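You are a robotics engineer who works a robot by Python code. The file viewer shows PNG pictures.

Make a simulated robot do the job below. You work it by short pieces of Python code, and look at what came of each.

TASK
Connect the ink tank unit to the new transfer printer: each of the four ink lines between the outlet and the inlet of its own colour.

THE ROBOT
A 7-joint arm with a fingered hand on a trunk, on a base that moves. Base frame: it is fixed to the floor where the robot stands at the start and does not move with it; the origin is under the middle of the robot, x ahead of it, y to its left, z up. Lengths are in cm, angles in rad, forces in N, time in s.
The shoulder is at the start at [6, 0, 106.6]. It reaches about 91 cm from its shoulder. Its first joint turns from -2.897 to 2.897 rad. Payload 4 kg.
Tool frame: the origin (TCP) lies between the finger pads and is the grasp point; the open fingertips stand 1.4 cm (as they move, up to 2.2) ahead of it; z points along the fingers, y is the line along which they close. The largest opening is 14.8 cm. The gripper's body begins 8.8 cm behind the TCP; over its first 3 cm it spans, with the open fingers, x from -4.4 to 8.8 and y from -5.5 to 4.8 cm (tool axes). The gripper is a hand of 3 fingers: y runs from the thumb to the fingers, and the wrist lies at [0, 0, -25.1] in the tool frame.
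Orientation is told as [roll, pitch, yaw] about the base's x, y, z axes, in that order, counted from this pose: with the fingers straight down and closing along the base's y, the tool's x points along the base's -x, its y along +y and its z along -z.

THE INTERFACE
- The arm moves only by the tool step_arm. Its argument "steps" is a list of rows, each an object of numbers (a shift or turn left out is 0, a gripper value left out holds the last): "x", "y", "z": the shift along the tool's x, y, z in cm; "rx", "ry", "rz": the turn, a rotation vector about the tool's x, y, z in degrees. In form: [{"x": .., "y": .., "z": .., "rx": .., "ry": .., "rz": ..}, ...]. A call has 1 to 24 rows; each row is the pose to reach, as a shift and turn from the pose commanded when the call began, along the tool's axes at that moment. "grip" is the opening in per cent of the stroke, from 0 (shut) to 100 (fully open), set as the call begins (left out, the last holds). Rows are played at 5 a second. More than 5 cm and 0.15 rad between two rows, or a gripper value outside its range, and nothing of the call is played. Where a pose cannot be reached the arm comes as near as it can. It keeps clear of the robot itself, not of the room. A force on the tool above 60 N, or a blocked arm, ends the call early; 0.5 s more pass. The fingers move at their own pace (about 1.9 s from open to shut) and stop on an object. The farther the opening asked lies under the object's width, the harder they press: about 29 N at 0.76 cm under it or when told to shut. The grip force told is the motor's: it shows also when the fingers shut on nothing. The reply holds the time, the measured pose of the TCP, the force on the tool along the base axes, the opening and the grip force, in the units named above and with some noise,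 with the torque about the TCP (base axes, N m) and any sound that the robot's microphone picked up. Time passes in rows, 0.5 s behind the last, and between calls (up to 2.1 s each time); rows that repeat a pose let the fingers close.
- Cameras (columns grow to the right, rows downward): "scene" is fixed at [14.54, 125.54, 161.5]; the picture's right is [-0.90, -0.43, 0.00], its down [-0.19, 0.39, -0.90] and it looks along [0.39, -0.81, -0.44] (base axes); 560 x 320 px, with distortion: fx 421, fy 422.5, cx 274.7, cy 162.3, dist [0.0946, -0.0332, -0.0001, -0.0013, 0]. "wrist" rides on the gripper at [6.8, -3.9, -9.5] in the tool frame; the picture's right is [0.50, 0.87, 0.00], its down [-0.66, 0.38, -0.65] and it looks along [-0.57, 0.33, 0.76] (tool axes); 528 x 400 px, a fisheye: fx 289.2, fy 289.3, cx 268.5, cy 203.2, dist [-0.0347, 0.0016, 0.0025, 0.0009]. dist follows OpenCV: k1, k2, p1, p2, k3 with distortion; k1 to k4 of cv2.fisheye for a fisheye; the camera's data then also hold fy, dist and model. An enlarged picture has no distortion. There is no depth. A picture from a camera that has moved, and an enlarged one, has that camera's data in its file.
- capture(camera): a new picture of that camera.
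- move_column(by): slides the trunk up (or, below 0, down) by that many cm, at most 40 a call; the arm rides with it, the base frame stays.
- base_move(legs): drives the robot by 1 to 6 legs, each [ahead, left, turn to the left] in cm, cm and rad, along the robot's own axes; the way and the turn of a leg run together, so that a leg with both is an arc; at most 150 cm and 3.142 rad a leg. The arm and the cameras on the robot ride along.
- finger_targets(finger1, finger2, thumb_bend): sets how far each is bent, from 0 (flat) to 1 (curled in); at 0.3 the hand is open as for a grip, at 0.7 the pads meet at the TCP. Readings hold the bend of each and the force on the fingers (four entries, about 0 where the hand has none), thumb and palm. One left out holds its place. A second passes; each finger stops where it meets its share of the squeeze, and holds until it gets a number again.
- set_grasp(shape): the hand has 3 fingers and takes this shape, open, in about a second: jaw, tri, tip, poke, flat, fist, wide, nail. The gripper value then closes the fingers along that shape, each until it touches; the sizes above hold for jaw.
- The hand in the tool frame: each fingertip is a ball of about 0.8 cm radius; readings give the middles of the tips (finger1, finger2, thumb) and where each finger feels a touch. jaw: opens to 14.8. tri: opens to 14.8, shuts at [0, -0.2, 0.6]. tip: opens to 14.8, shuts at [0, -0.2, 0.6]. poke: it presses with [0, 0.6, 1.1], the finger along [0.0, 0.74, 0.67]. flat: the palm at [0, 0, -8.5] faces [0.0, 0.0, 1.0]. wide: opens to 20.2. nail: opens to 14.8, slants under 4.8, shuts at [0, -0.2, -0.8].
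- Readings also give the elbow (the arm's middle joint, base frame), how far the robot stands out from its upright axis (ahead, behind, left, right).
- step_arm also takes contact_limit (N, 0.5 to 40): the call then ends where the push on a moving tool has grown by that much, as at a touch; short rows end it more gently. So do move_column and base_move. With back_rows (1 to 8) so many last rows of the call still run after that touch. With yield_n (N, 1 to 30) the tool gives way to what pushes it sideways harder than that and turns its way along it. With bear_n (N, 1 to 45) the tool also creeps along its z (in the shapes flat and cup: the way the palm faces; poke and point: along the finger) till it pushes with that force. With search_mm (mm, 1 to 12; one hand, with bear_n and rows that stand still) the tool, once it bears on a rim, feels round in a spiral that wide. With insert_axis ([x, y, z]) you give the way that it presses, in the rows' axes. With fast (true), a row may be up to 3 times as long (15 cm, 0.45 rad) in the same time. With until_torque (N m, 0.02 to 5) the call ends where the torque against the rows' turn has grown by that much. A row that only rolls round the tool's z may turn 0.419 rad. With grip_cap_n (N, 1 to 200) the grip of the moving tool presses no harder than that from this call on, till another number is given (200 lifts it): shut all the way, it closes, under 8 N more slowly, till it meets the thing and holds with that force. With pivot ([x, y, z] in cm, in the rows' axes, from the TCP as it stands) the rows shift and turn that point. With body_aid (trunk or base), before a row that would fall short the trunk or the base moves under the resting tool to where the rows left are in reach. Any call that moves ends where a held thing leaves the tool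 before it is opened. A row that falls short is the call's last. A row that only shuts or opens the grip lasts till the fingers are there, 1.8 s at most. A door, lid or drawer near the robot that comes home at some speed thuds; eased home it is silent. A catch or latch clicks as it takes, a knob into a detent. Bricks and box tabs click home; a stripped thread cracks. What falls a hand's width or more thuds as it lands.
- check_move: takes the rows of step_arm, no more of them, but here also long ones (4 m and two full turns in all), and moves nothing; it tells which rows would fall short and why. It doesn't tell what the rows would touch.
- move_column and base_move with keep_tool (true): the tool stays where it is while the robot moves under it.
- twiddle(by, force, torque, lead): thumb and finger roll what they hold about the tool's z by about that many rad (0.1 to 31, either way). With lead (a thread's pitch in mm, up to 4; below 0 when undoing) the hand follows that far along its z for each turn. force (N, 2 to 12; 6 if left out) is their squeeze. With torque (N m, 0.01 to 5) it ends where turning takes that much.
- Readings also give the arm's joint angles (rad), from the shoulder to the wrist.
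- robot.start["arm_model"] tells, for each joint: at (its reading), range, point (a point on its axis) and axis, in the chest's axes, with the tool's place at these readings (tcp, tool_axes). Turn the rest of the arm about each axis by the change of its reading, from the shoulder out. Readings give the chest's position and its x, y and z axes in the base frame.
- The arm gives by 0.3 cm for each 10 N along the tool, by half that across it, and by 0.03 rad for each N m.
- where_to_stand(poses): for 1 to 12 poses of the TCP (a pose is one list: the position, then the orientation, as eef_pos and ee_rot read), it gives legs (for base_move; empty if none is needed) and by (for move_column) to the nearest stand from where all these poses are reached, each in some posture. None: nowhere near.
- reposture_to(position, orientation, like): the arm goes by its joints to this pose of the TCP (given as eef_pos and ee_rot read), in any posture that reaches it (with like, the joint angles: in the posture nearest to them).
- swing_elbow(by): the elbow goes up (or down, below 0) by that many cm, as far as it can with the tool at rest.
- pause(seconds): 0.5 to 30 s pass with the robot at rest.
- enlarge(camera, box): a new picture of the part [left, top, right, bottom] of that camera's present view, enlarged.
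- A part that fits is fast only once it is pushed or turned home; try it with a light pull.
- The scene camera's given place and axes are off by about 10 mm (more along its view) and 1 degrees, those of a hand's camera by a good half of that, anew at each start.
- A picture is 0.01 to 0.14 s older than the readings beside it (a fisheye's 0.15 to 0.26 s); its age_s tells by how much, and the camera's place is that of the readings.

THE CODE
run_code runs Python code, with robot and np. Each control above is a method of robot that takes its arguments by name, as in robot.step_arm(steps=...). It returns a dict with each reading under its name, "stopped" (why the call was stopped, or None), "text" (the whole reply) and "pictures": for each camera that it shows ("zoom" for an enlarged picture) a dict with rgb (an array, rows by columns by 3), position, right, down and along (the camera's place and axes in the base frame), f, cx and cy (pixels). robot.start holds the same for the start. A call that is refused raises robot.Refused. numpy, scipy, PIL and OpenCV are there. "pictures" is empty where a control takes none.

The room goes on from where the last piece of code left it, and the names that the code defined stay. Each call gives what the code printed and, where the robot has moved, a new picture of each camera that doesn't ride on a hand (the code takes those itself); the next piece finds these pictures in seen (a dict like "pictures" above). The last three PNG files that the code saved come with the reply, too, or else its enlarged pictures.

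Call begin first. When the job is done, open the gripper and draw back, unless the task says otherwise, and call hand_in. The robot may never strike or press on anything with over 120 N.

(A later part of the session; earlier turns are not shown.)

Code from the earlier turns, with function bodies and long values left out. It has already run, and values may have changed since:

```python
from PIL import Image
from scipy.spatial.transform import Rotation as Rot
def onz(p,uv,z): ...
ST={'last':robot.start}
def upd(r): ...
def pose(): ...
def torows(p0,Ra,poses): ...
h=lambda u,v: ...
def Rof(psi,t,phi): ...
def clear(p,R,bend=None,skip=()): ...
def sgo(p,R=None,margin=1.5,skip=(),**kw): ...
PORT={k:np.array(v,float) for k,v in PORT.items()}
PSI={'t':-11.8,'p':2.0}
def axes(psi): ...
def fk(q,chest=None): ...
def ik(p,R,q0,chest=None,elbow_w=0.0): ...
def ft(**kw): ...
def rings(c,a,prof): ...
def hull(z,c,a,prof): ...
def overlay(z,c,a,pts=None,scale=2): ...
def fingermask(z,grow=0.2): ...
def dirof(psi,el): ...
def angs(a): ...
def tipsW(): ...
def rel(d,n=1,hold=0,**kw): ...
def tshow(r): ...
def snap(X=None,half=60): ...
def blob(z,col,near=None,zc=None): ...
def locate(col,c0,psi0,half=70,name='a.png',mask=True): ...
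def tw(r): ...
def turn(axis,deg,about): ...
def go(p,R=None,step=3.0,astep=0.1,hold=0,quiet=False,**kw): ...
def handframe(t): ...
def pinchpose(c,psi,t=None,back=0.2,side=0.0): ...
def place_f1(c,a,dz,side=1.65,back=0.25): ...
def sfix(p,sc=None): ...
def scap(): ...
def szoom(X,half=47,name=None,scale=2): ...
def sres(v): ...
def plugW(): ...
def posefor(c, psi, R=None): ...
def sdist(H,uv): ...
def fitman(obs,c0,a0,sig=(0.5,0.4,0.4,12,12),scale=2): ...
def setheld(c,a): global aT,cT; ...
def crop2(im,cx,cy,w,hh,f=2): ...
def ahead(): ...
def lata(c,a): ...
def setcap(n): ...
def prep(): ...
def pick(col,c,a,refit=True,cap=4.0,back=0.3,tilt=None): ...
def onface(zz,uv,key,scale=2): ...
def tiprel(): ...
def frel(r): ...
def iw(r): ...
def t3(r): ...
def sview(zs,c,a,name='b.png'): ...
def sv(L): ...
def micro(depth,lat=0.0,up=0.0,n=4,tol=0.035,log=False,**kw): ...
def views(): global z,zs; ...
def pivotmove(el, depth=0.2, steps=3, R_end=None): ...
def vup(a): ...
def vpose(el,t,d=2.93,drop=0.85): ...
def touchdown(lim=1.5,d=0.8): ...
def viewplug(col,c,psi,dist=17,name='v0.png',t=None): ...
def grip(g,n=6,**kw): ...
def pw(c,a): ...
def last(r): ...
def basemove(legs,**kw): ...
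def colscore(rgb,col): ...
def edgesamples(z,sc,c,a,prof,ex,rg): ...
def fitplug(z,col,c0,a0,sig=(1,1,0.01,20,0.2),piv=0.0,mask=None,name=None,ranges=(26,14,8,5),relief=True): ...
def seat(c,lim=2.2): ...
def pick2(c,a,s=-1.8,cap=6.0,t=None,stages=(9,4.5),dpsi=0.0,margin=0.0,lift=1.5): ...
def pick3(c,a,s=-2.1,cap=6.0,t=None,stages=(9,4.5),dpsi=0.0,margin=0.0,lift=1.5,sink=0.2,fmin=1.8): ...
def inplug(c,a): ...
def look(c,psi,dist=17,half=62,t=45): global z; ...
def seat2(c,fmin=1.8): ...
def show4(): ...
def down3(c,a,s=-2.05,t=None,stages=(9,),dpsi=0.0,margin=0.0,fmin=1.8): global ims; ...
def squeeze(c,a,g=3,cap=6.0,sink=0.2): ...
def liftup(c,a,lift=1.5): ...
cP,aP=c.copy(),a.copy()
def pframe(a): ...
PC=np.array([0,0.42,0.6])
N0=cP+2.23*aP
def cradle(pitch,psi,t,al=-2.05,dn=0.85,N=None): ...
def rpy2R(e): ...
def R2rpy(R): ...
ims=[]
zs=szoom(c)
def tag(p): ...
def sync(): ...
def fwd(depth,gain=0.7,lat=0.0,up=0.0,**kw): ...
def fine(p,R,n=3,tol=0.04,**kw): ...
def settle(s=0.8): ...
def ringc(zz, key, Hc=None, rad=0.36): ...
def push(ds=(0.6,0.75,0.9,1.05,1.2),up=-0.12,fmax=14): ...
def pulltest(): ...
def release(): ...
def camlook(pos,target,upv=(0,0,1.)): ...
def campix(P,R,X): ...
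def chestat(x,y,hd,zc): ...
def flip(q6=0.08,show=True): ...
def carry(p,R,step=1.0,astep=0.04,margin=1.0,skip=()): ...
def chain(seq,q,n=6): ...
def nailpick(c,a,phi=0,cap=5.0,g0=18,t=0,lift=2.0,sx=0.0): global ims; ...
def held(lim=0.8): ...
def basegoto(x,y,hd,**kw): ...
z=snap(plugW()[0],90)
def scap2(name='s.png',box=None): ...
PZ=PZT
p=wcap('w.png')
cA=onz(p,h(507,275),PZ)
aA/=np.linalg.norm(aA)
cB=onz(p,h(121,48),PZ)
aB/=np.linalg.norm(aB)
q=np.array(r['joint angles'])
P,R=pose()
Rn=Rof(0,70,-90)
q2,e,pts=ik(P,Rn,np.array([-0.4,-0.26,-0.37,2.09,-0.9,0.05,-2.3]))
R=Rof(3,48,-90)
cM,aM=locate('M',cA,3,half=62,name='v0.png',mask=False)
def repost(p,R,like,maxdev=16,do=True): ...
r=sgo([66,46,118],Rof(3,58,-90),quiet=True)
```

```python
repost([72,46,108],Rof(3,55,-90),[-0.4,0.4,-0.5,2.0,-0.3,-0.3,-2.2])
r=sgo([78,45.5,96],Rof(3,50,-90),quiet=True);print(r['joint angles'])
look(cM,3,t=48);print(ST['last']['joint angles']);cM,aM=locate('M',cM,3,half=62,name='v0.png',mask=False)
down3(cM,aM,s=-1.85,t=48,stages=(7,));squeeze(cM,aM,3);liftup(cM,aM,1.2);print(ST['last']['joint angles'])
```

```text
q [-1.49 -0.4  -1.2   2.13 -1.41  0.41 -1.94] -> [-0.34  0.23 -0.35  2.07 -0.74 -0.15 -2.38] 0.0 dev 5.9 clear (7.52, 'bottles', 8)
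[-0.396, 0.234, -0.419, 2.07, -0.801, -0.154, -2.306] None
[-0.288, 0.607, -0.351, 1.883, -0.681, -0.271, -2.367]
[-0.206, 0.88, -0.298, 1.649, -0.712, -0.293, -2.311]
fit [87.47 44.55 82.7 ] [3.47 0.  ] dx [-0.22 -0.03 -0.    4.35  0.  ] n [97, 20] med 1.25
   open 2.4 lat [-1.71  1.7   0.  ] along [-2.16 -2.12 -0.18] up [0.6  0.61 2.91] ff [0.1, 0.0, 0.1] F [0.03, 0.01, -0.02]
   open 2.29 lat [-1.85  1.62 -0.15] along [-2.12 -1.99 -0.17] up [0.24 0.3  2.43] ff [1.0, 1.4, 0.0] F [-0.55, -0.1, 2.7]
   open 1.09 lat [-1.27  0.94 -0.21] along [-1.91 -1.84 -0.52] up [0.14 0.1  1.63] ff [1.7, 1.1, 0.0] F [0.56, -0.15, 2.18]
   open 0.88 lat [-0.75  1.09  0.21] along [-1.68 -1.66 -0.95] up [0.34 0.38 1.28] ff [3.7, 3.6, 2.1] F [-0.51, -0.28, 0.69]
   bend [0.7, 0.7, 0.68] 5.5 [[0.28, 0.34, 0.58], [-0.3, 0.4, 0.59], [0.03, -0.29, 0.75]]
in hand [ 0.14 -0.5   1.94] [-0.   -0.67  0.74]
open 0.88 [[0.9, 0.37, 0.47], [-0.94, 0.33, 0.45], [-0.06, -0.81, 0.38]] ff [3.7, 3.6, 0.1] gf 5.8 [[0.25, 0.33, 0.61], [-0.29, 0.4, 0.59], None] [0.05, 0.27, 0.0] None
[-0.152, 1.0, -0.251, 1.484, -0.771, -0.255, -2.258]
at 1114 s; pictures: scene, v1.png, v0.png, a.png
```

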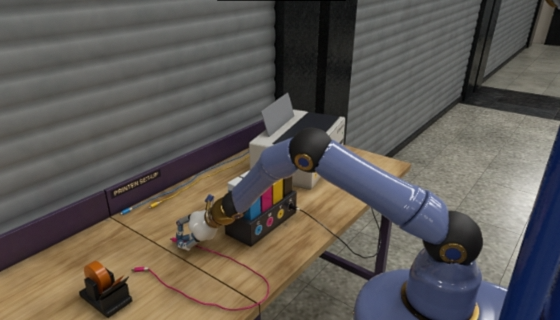

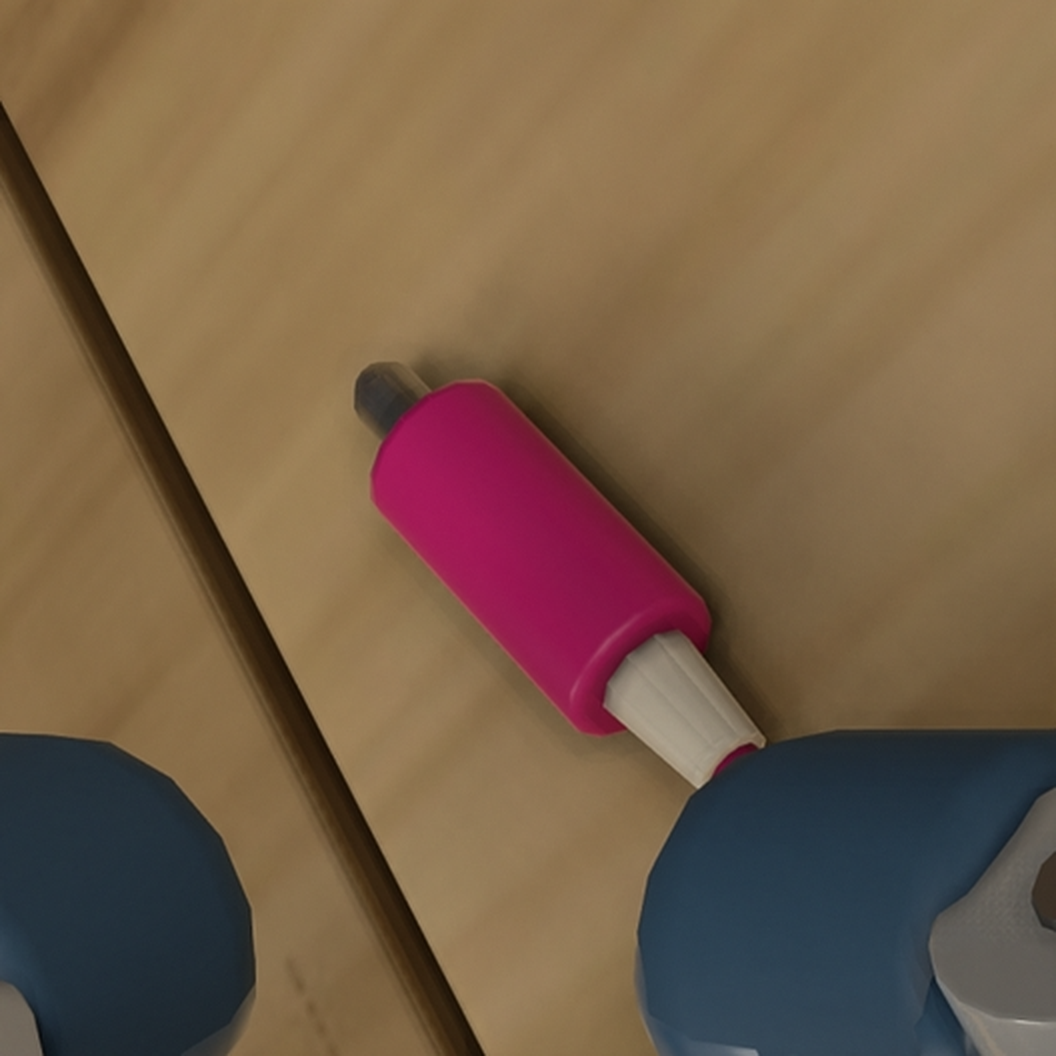

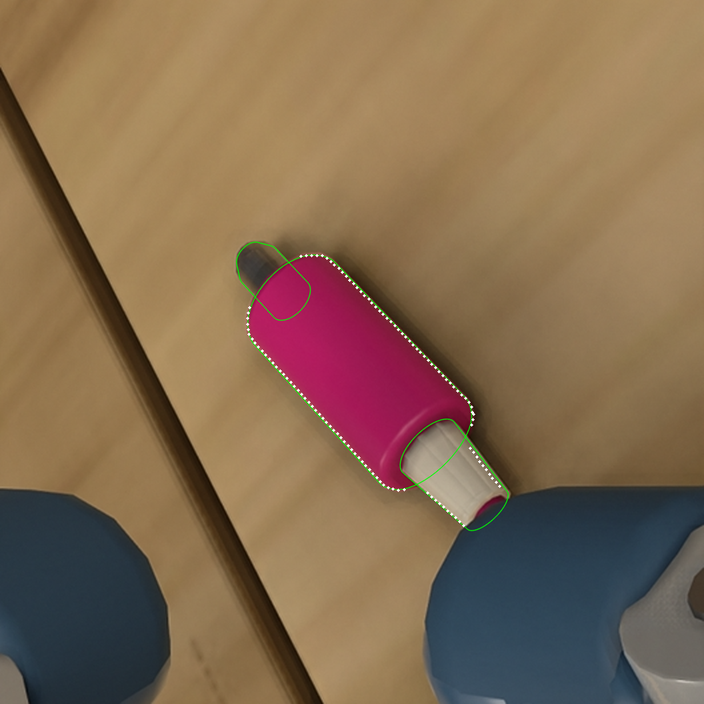

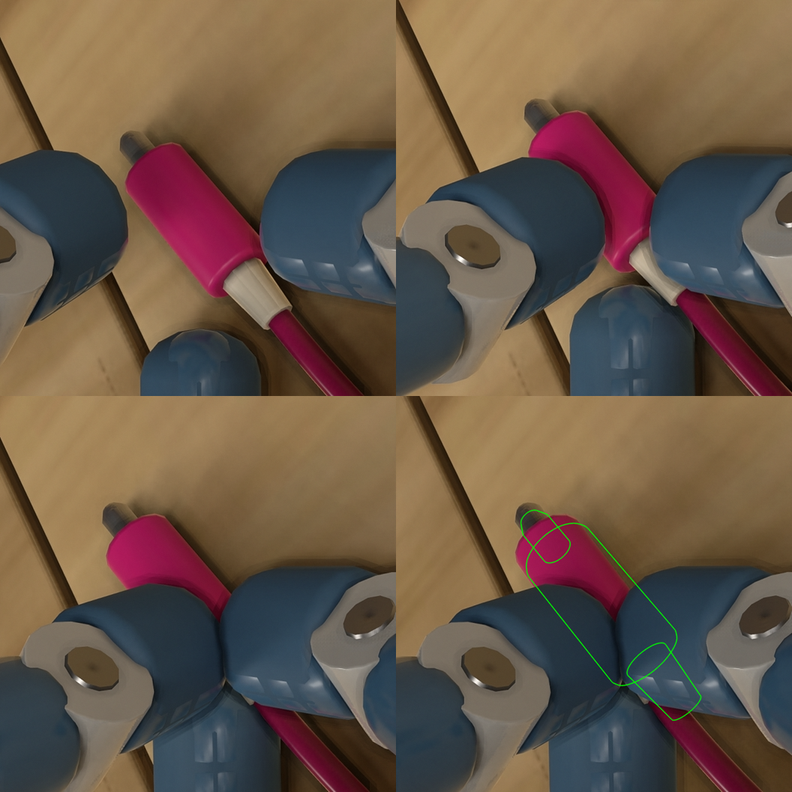

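```python
cT=np.array([0.0,-0.53,2.28]);aT=np.array([0.0,-0.61,0.79]);aT/=np.linalg.norm(aT)
def held(lim=0.8):
    r=ST['last'];f=r['finger forces'];print('  held?',[f[i] for i in (0,1,4)],r.get('touch'),np.round(r['eef_pos'],1),np.round(r['joint angles'],2));return sum(f[i] for i in (0,1,4))>3*lim
KEY='tM';H=PORT[KEY].copy();n_,l_,u_=axes(PSI['t'])
carry(*posefor([80,46,84],0),step=0.8,skip=('table',))
P,R=pose();print([clear(P+[-d,0,0],R,skip=('table',)) for d in range(0,21,4)])
assert min(clear(P+[-d,0,0],R,skip=('table',))[0] for d in range(0,21,2))>1.5
r=basemove([[-18,0,0]]);assert held()
sc=scap2()
```

```text
held? [3.8, 3.4, 0.0] [[0.27, 0.29, 0.6], [-0.24, 0.27, 0.61], None] [78.1 45.9 85.1] [-0.47  0.94 -0.55  1.87 -0.35 -0.55 -2.42]
[(2.48, 'bottles', 4), (1.67, 'bottles', 4), (2.71, 'bottles', 4), (4.61, 'legL', 14), (3.99, 'legL', 12), (3.74, 'legL', 5)]
base [-10.33, 44.38, -0.005] [-10.2, 44.56, 108.8] None [59.91, 46.12, 85.16]
  held? [3.8, 3.5, 0.1] [[0.4, 0.28, 0.65], [-0.33, 0.32, 0.64], None] [59.9 46.1 85.2] [-0.47  0.94 -0.55  1.87 -0.35 -0.55 -2.42]
at 1118 s; pictures: scene, s.png
```

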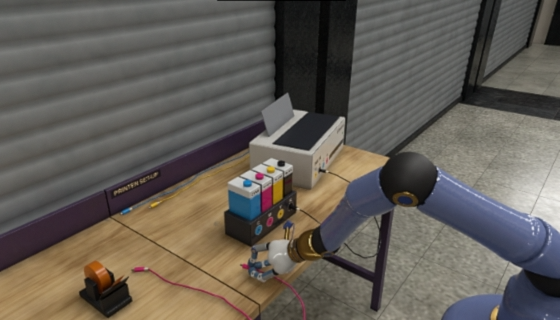

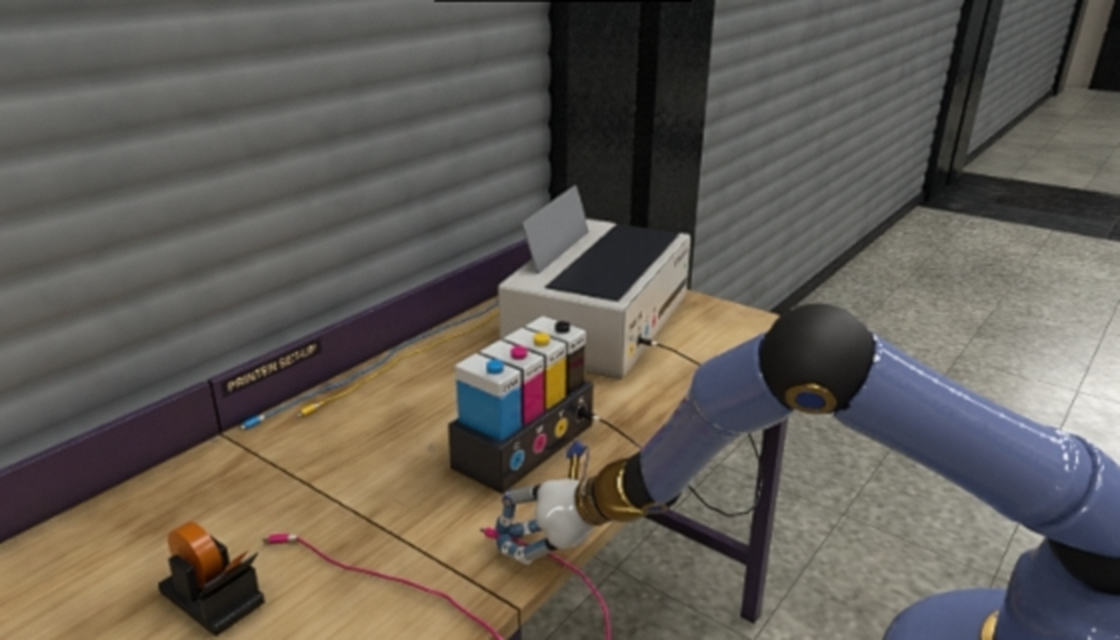

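```python
carry(*posefor([60.5,37,85],-8),step=0.8,skip=('table',));carry(*posefor(H-n_*(2.23+1.6),PSI['t']),step=0.7,margin=0.3)
settle(0.6);views()
```

```text
held? [3.6, 3.4, 0.0] [[0.3, 0.31, 0.63], [-0.32, 0.45, 0.57], None] [58.6 37.1 85.8] [-0.37  0.92 -0.6   1.92 -0.37 -0.57 -2.37]
  held? [3.4, 3.5, 0.1] [[0.28, 0.3, 0.58], [-0.3, 0.43, 0.6], None] [59.  28.6 87.6] [-0.18  0.9  -0.57  1.85 -0.53 -0.56 -2.32]
at 1125 s; pictures: scene, v0.png, b.png
```

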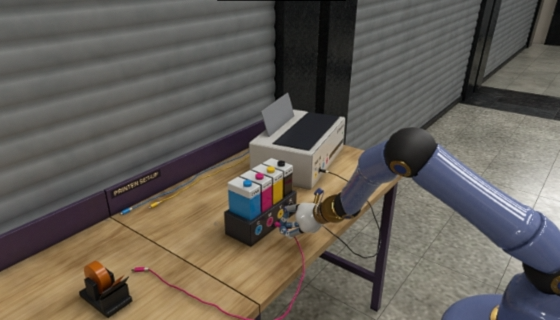

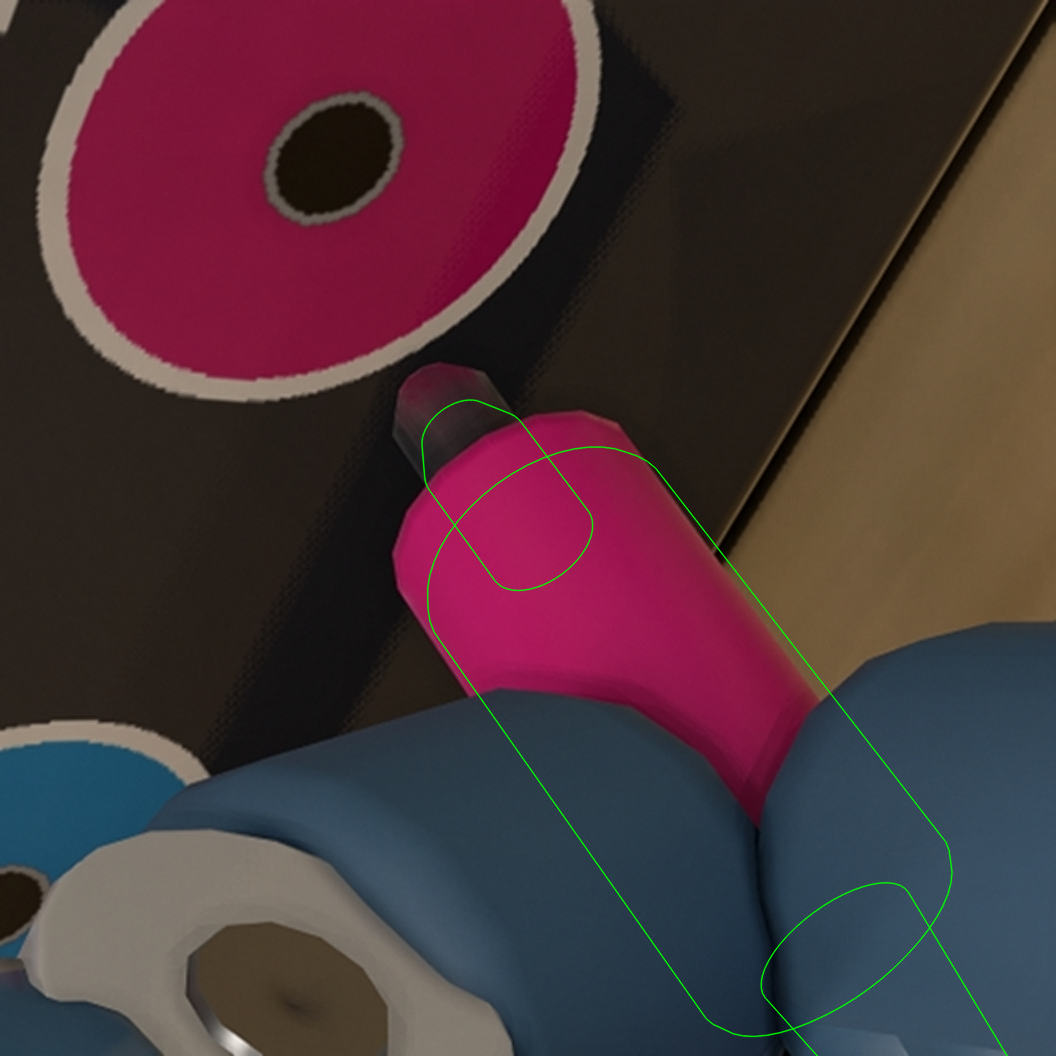

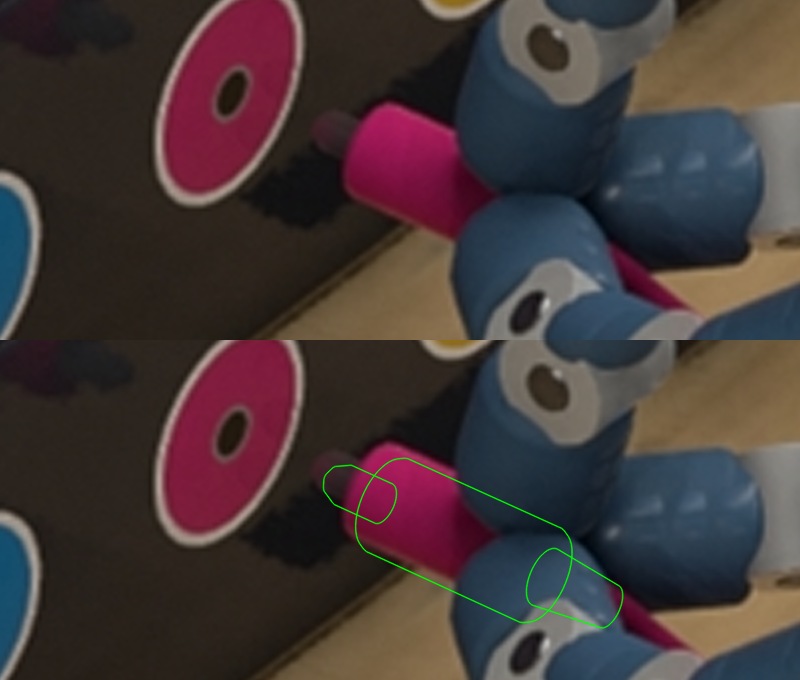

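```python
c,a=fitman([(z,'B',[(393,555),(400,592),(468,693),(580,411),(617,424),(715,555),(818,698),(405,515),(440,470),(520,418)],1),(z,'P',[(393,420),(435,363),(485,371),(418,472)],1),
 (zs,'B',sv([(392,102),(425,116),(455,130),(355,198),(400,218),(445,237),(344,170),(364,118)]),1),(zs,'P',sv([(313,130),(335,111),(335,155)]),1.5)],*plugW(),sig=(0.5,0.5,0.5,10,10))
setheld(c,a);inplug(c,a);H=onface(z,(333,159),KEY);print(H,PORT[KEY])
P_,R_=posefor(H-n_*(2.23+0.8),PSI['t']);r=go(P_,R_,step=0.4,astep=0.03,hold=3,quiet=True);sync();iw(r)
for d in (-0.5,-0.2,0.05,0.2,0.3):
    r=fwd(d,gain=0.7 if d<0.1 else 0.4)
    if frel(r)[0]<-1.4:break
settle(0.5);views()
```

```text
fit [61.2  28.05 86.82] [-13.34   0.19] dx [ 0.19  0.02  0.11  1.93 -0.22] rms 0.69 sd [0.02 0.02 0.02 0.72 0.9 ]
in hand [ 0.02 -0.73  2.37] [ 0.03 -0.61  0.79]
tips in plug frame: along [-2.14 -2.2  -1.63] lat [-0.95  0.89 -0.07] up [0.28 0.33 1.3 ]
[64.9  27.07 86.54] [64.91 27.15 86.58]
tip [-0.86  0.03 -0.02] F [0.09 0.13 0.13] ff [3.5, 3.5, 0.0] [[0.9, 0.37, 0.47], [0.03, -0.77, 0.28]] None []
tip [-0.36  0.22  0.04] F [-0.01  0.03 -0.01] ff [3.4, 3.5, 0.1] [[0.9, 0.37, 0.47], [0.03, -0.77, 0.28]] None []
tip [-0.26 -0.21  0.05] F [0.33 0.13 0.04] ff [3.4, 3.4, 0.0] [[0.9, 0.37, 0.47], [0.03, -0.77, 0.28]] None []
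tip [ 0.   -0.08 -0.08] F [-0.17 -0.11 -0.63] ff [3.4, 3.6, 0.1] [[0.9, 0.37, 0.47], [0.03, -0.77, 0.28]] None []
tip [0.14 0.08 0.09] F [-1.84 -0.18 -0.26] ff [3.7, 3.8, 0.0] [[0.8, 0.25, 0.49], [0.03, -0.77, 0.28]] None []
at 1131 s; pictures: scene, v0.png, b.png
```

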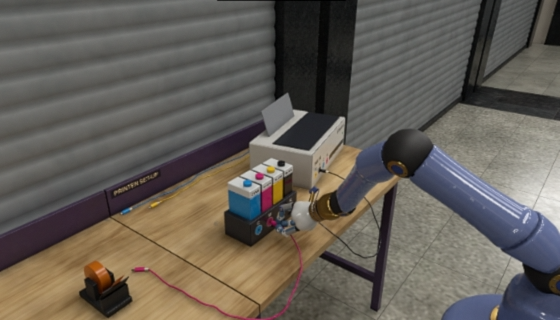

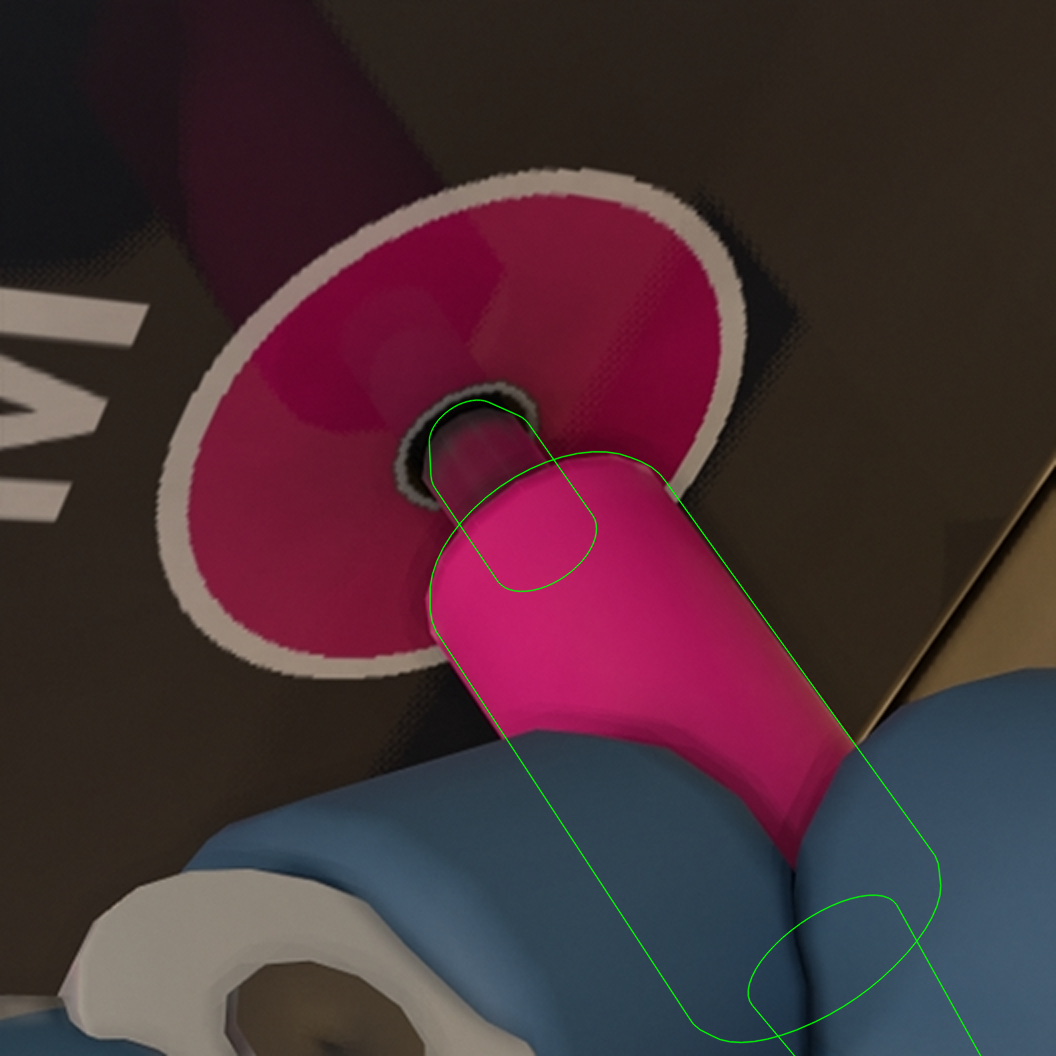

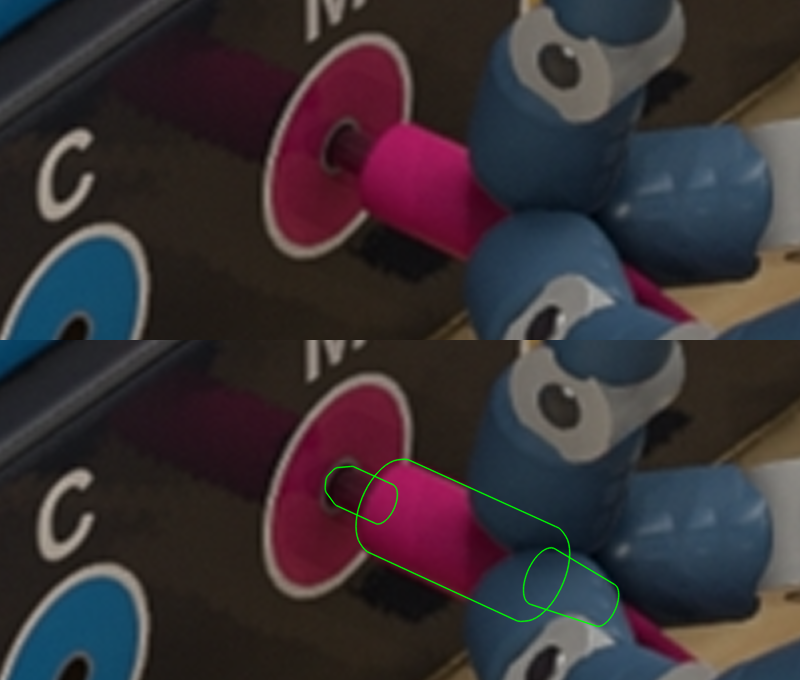

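```python
def propit(deg=12):
    global cP,aP,z,zs
    nn,l,u=axes(PSI[KEY[0]]);c,a=plugW();N=c+2.23*a;P,R=pose()
    way=[]
    for s in np.linspace(0,1,9)[1:]:
        D=Rot.from_rotvec(-l*np.radians(deg*s)).as_matrix();way.append((N+D@(P-N)+nn*0.05*s,D@R))
    assert way[-1][0][2]<P[2]
    r=upd(robot.step_arm(steps=torows(P,R,way+[way[-1]]*2)));sync();iw(r)
    cP,aP=plugW();r=grip(16,6,grip_cap_n=200)
    r=ft(finger1=0.645,finger2=0.645,thumb_bend=0.50);settle(0.6)
    aP=dirof(PSI[KEY[0]],20);cP=H+nn*0.15-2.23*aP
    z=snap(cP-aP*0.3,62);Image.fromarray(overlay(z,cP,aP)).save('v0.png');zs=szoom(cP);sview(zs,cP,aP)
propit()
```

```text
tip [ 0.27 -0.    0.03] F [-0.83 -0.04 -0.05] ff [3.5, 3.6, 0.0] [[0.8, 0.25, 0.49], [0.03, -0.77, 0.28]] None []
at 1137 s; pictures: scene, v0.png, b.png
```

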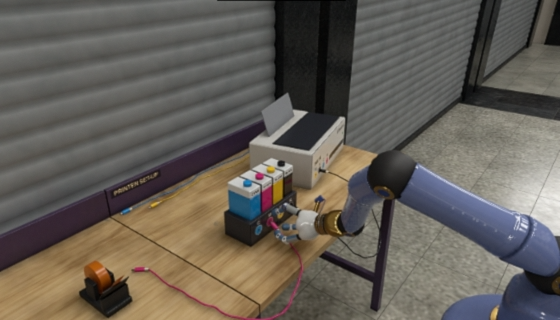

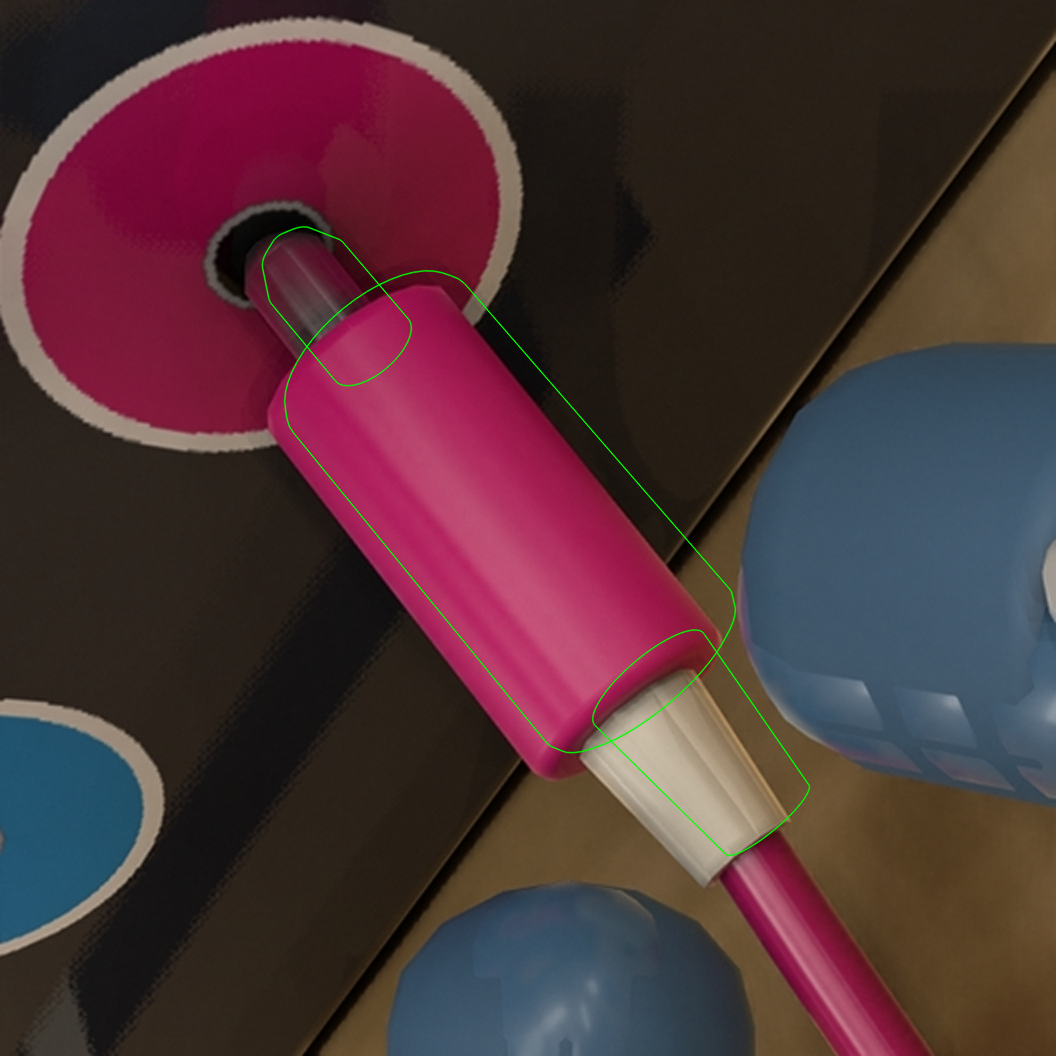

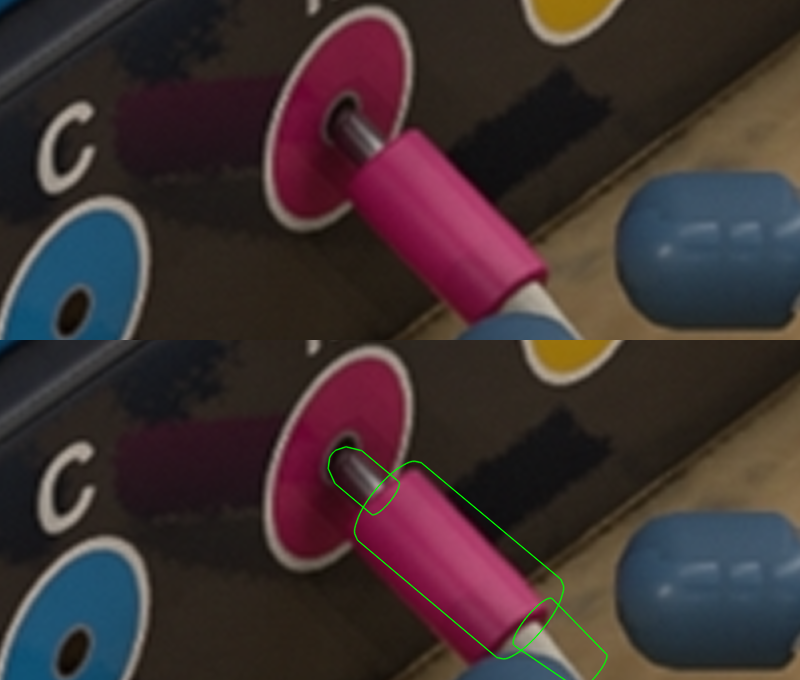

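```python
cP,aP=fitman([(z,'B',[(268,415),(285,455),(400,603),(535,772),(420,286),(445,292),(580,455),(712,625),(290,372),(345,315),(560,779)],1),(z,'P',[(247,272),(290,232),(275,325),(345,272)],1),(z,'R',[(745,748),(788,818),(645,820),(703,883)],1),
 (zs,'B',sv([(418,131),(480,196),(545,266),(350,186),(410,255),(465,316)]),1)],cP,aP,sig=(0.3,0.5,0.5,12,12));print('nose',cP+2.23*aP-H)
def scoop(t0=62):
    global N0,ims,z,zs
    nn=axes(PSI[KEY[0]])[0];lp,upv=pframe(aP);Xp=cP-2.1*aP-1.08*upv;Rs=Rof(PSI[KEY[0]],t0,-90);Pt=Xp-Rs@PC
    print('clear',clear(Pt,Rs));P,R=sync()
    # first over the spot at the present height, then straight down
    r=go(np.r_[Pt[:2],P[2]],Rs,step=0.3,astep=0.03,hold=2,contact_limit=2.5,quiet=True);sync();inplug(cP,aP)
    r=go(Pt,Rs,step=0.3,hold=2,contact_limit=2.5,quiet=True);r=settle(0.5);inplug(cP,aP)
    ims=[snap(cP-aP,70)['rgb']]
    r=ft(finger1=0.70,finger2=0.70);r=settle(0.6);inplug(cP,aP);t3(r);ims.append(snap(cP-aP,70)['rgb'])
def level(t0=62,t1=78):
    global N0,ims,z,zs
    nn=axes(PSI[KEY[0]])[0];N0=cP+2.23*aP;psi0,p0=angs(aP);P,R=sync()
    way=[cradle(p0*(1-s)+4*s,psi0+(PSI[KEY[0]]-psi0)*s,t0+(t1-t0)*s,al=-2.0) for s in np.linspace(0,1,11)]
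    r=upd(robot.step_arm(steps=torows(P,R,way+[way[-1]]*2),contact_limit=3.0));print(r['stopped']);r=settle(0.5)
    c=N0-2.23*nn;ims.append(snap(c-nn,70)['rgb']);zs=szoom(c);sview(zs,c,nn)
scoop();ims+=ims;show4();zs=szoom(cP-aP);sview(zs,cP,aP)
```

```text
fit [63.04 27.63 85.77] [-16.08  23.31] dx [ 0.01 -0.18 -0.01  4.13  3.37] rms 1.26 sd [0.02 0.02 0.02 0.57 0.74]
nose [ 0.11 -0.    0.11]
clear (0.52, 'table', 5)
tips in plug frame: along [-1.72 -1.91  2.42] lat [-1.59  1.64  0.17] up [0.18 0.34 3.8 ]
tips in plug frame: along [-2.4  -2.61  1.72] lat [-1.57  1.66  0.22] up [-1.63 -1.5   2.  ]
tips in plug frame: along [-2.03 -2.09  1.72] lat [-0.71  0.7   0.22] up [-1.13 -1.07  1.99]
open 3.51 [[0.72, 0.4, 0.56], [-0.69, 0.36, 0.57], [-0.03, -4.51, 0.53]] ff [0.0, 0.1, 0.0] gf 0.0 None [0.11, -0.14, 0.24] None
at 1142 s; pictures: scene, a.png, b.png
```

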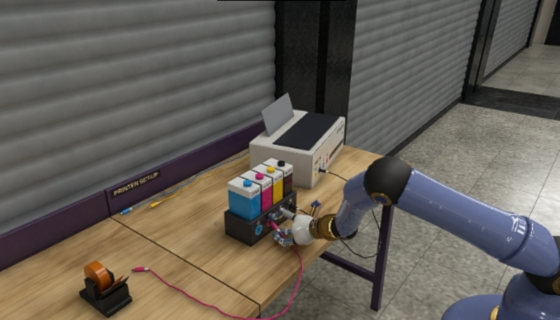

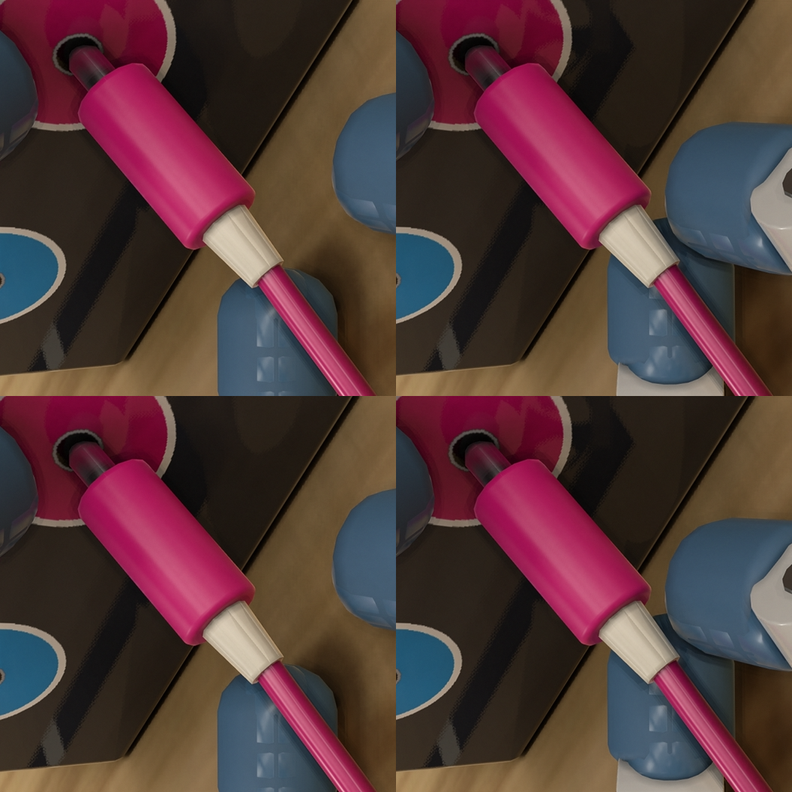

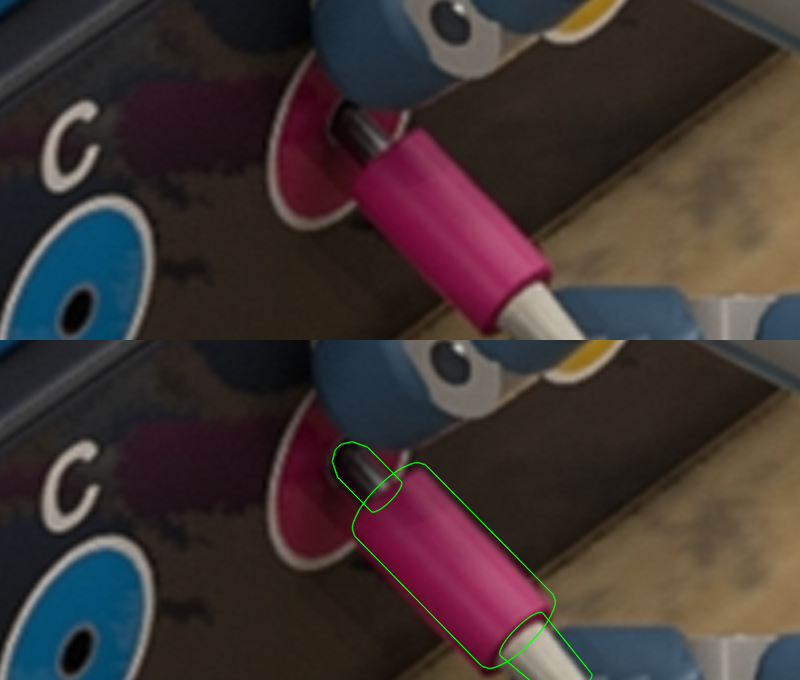

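```python
def cage():
    global cT,aT
    nn=axes(PSI[KEY[0]])[0]
    r=ft(thumb_bend=0.61);rel(-nn*0.5,n=3,hold=1);setcap(6)
    for tb in (0.665,0.69):
        r=ft(thumb_bend=tb);r=settle(0.5);t3(r)
    r=grip(0,6,grip_cap_n=10);r=settle(0.5);t3(r)
    cT=np.array([-0.08,-0.27,2.55]);aT=np.array([0.01,-0.05,1.0]);aT/=np.linalg.norm(aT)
    ims.append(snap(plugW()[0]-nn,70)['rgb']);show4()
    return held(2.0)
def preins(t=82):
    nn=axes(PSI[KEY[0]])[0];R=Rof(PSI[KEY[0]],t,-90);Pn=H-nn*1.0-R@(cT+2.23*aT);print(clear(Pn,R))
    r=go(Pn,R,step=0.3,astep=0.02,hold=3,quiet=True,contact_limit=3.0);t3(settle(0.6));views()
ims=ims[:2];level()
if cage(): preins()
```

```text
None
open 0.52 [[0.72, 0.4, 0.56], [-0.73, 0.38, 0.61], [-0.07, -1.51, 0.62]] ff [0.4, 0.9, 1.4] gf 0.6 [[0.08, -0.02, 0.57], [-0.11, -0.03, 0.51], [-0.05, -1.06, 1.18]] [-0.25, 0.1, 0.02] None
open 0.36 [[0.7, 0.44, 0.63], [-0.73, 0.38, 0.61], [0.02, -1.28, 0.78]] ff [1.1, 0.9, 1.3] gf 1.4 [[0.19, 0.0, 0.69], [-0.19, 0.13, 0.71], [0.05, -0.6, 0.83]] [-0.79, 0.43, 0.11] None
open 0.0 [[0.59, 0.54, 0.65], [-0.56, 0.34, 0.62], [-0.03, -0.95, 0.67]] ff [6.9, 6.7, 8.8] gf 10.0 [[0.32, 0.04, 0.78], [-0.2, 0.02, 0.57], [0.02, -0.53, 0.6]] [0.18, -0.47, 0.14] None
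  held? [6.9, 6.7, 8.8] [[0.32, 0.04, 0.78], [-0.2, 0.02, 0.57], [0.02, -0.53, 0.6]] [60.  28.2 86. ] [-0.24  1.22 -0.61  1.86  0.05 -1.16 -2.56]
(1.23, 'table', 0)
open 0.0 [[0.59, 0.54, 0.65], [-0.56, 0.34, 0.62], [-0.03, -0.95, 0.67]] ff [7.0, 6.7, 8.9] gf 10.1 [[0.21, -0.03, 0.75], [-0.24, 0.04, 0.64], [-0.02, -0.5, 0.71]] [0.23, 0.05, 0.04] None
at 1156 s; pictures: scene, a.png, v0.png, b.png
```

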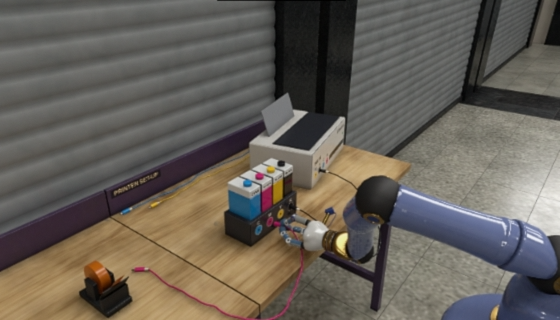

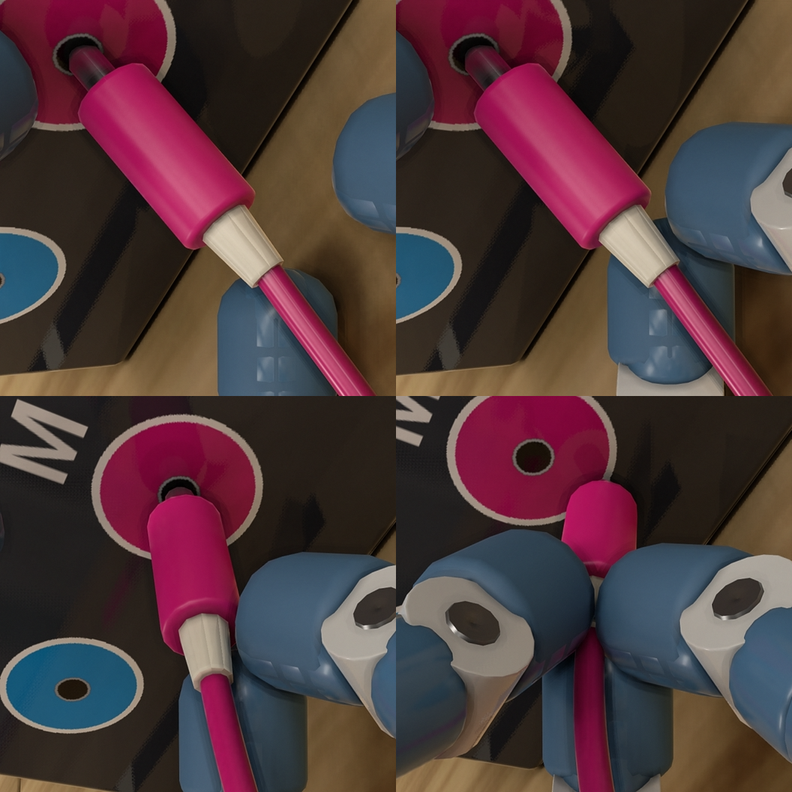

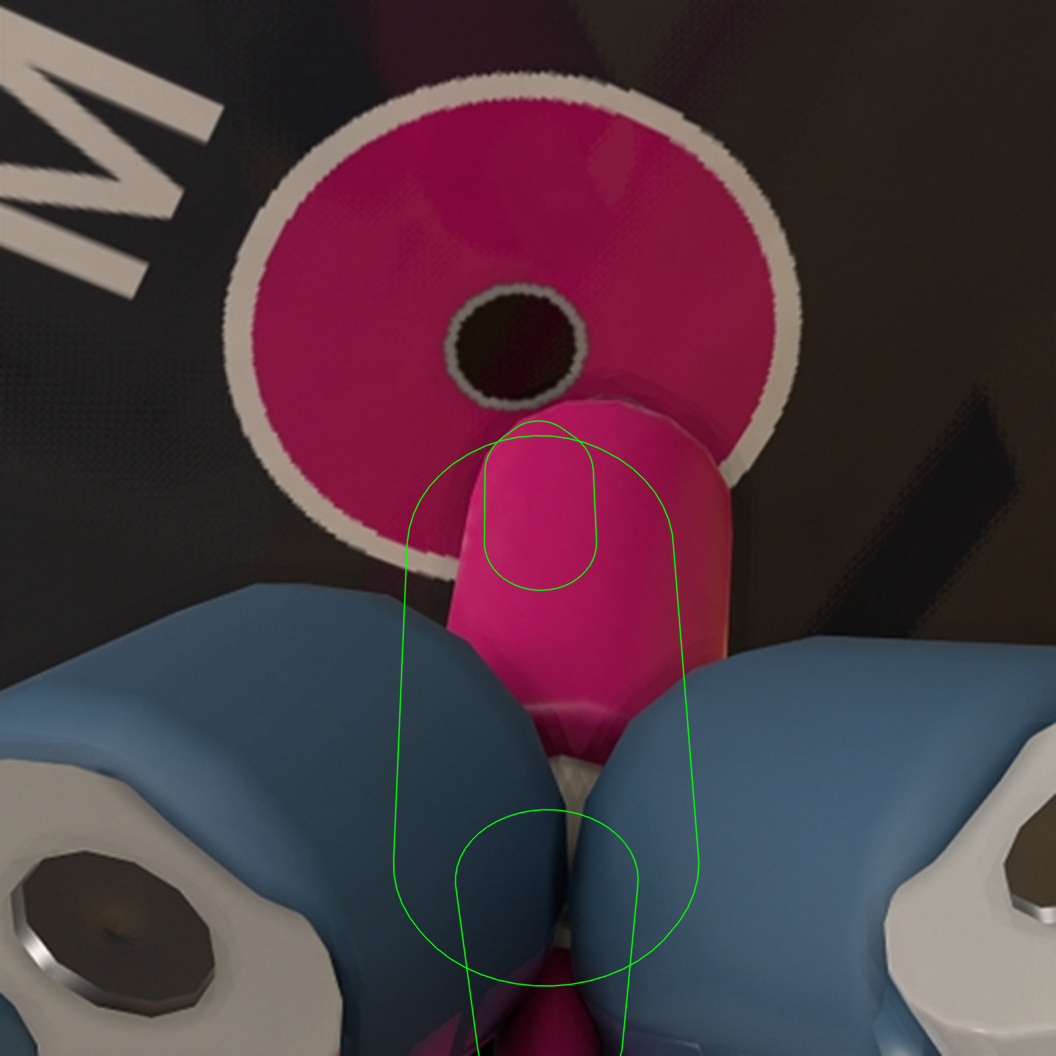

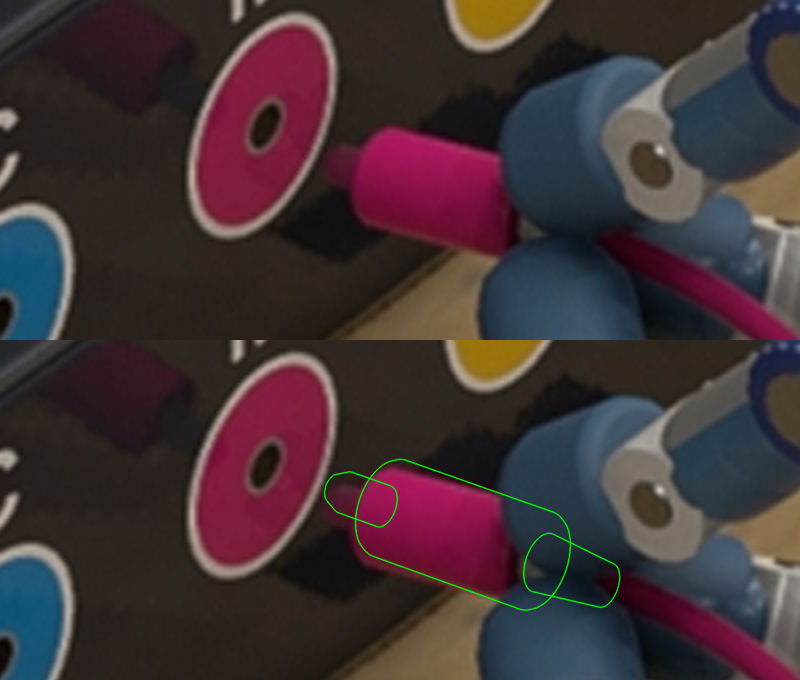

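```python
c,a=fitman([(z,'B',[(448,622),(462,545),(485,460),(530,418),(605,399),(670,418),(718,465),(732,525),(726,650)],1),
 (zs,'B',sv([(392,127),(445,140),(497,155),(372,225),(435,240),(500,255),(352,190),(365,142)]),1),(zs,'P',sv([(324,165),(345,146),(342,188)]),1.5)],*plugW(),sig=(0.5,0.5,0.5,10,10))
setheld(c,a);inplug(c,a);H=onface(z,(516,346),KEY);print(H,PORT[KEY],tiprel())
```

```text
fit [61.89 27.54 86.71] [-12.7  -10.97] dx [ 0.26  0.16 -0.14  0.73 -5.55] rms 0.59 sd [0.04 0.02 0.01 1.47 0.67]
in hand [ 0.08 -0.14  2.81] [0.02 0.05 1.  ]
tips in plug frame: along [-2.12 -2.18 -2.18] lat [-0.56  0.59  0.07] up [-0.78 -0.59  0.71]
[64.91 27.14 86.65] [64.91 27.15 86.58] [-0.85 -0.26 -0.37]
at 1156 s; pictures: none, as the robot has not moved
```

```python
def feed(ds=(-0.7,-0.4,-0.1,0.1,0.25,0.4),flim=2.2):
    for d in ds:
        r=fwd(d,gain=0.8 if d<-0.3 else 0.5)
        if frel(r)[0]<-flim or 'snap' in r['text']:break
feed()
d=tiprel()[0];fwd(d+0.08,gain=0.9,up=-0.3);fwd(d+0.16,gain=0.7,up=-0.5)
settle(0.5);views()
```

```text
tip [-0.75 -0.07 -0.14] F [-0.17  0.12 -0.31] ff [6.9, 6.7, 8.8] [[0.59, 0.54, 0.65], [-0.03, -0.95, 0.67]] None []
tip [-0.4  -0.05  0.02] F [ 0.16  0.03 -0.03] ff [6.9, 6.7, 8.8] [[0.59, 0.54, 0.65], [-0.03, -0.95, 0.67]] None []
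tip [-0.01 -0.13 -0.13] F [ 0.24 -0.11 -0.09] ff [6.9, 6.8, 8.8] [[0.59, 0.54, 0.65], [-0.03, -0.95, 0.67]] None []
tip [ 0.    0.01 -0.  ] F [-0.15 -0.26 -0.26] ff [7.0, 6.8, 8.8] [[0.59, 0.54, 0.65], [-0.03, -0.95, 0.67]] None []
tip [ 0.17 -0.13 -0.03] F [-1.86 -0.64 -0.2 ] ff [9.3, 6.8, 9.0] [[0.59, 0.54, 0.65], [-0.03, -0.95, 0.67]] None []
tip [ 0.21 -0.06 -0.07] F [-3.3  -1.13  0.16] ff [10.1, 6.9, 9.1] [[0.59, 0.54, 0.65], [-0.03, -0.95, 0.67]] None []
tip [ 0.17  0.07 -0.11] F [-6.28 -1.05  0.16] ff [10.2, 7.5, 9.8] [[0.59, 0.54, 0.65], [-0.03, -0.95, 0.67]] None []
tip [ 0.39  0.06 -0.48] F [-8.98 -0.3   0.77] ff [8.8, 8.1, 11.6] [[0.59, 0.54, 0.65], [-0.03, -0.95, 0.67]] None []
at 1165 s; pictures: scene, v0.png, b.png
```

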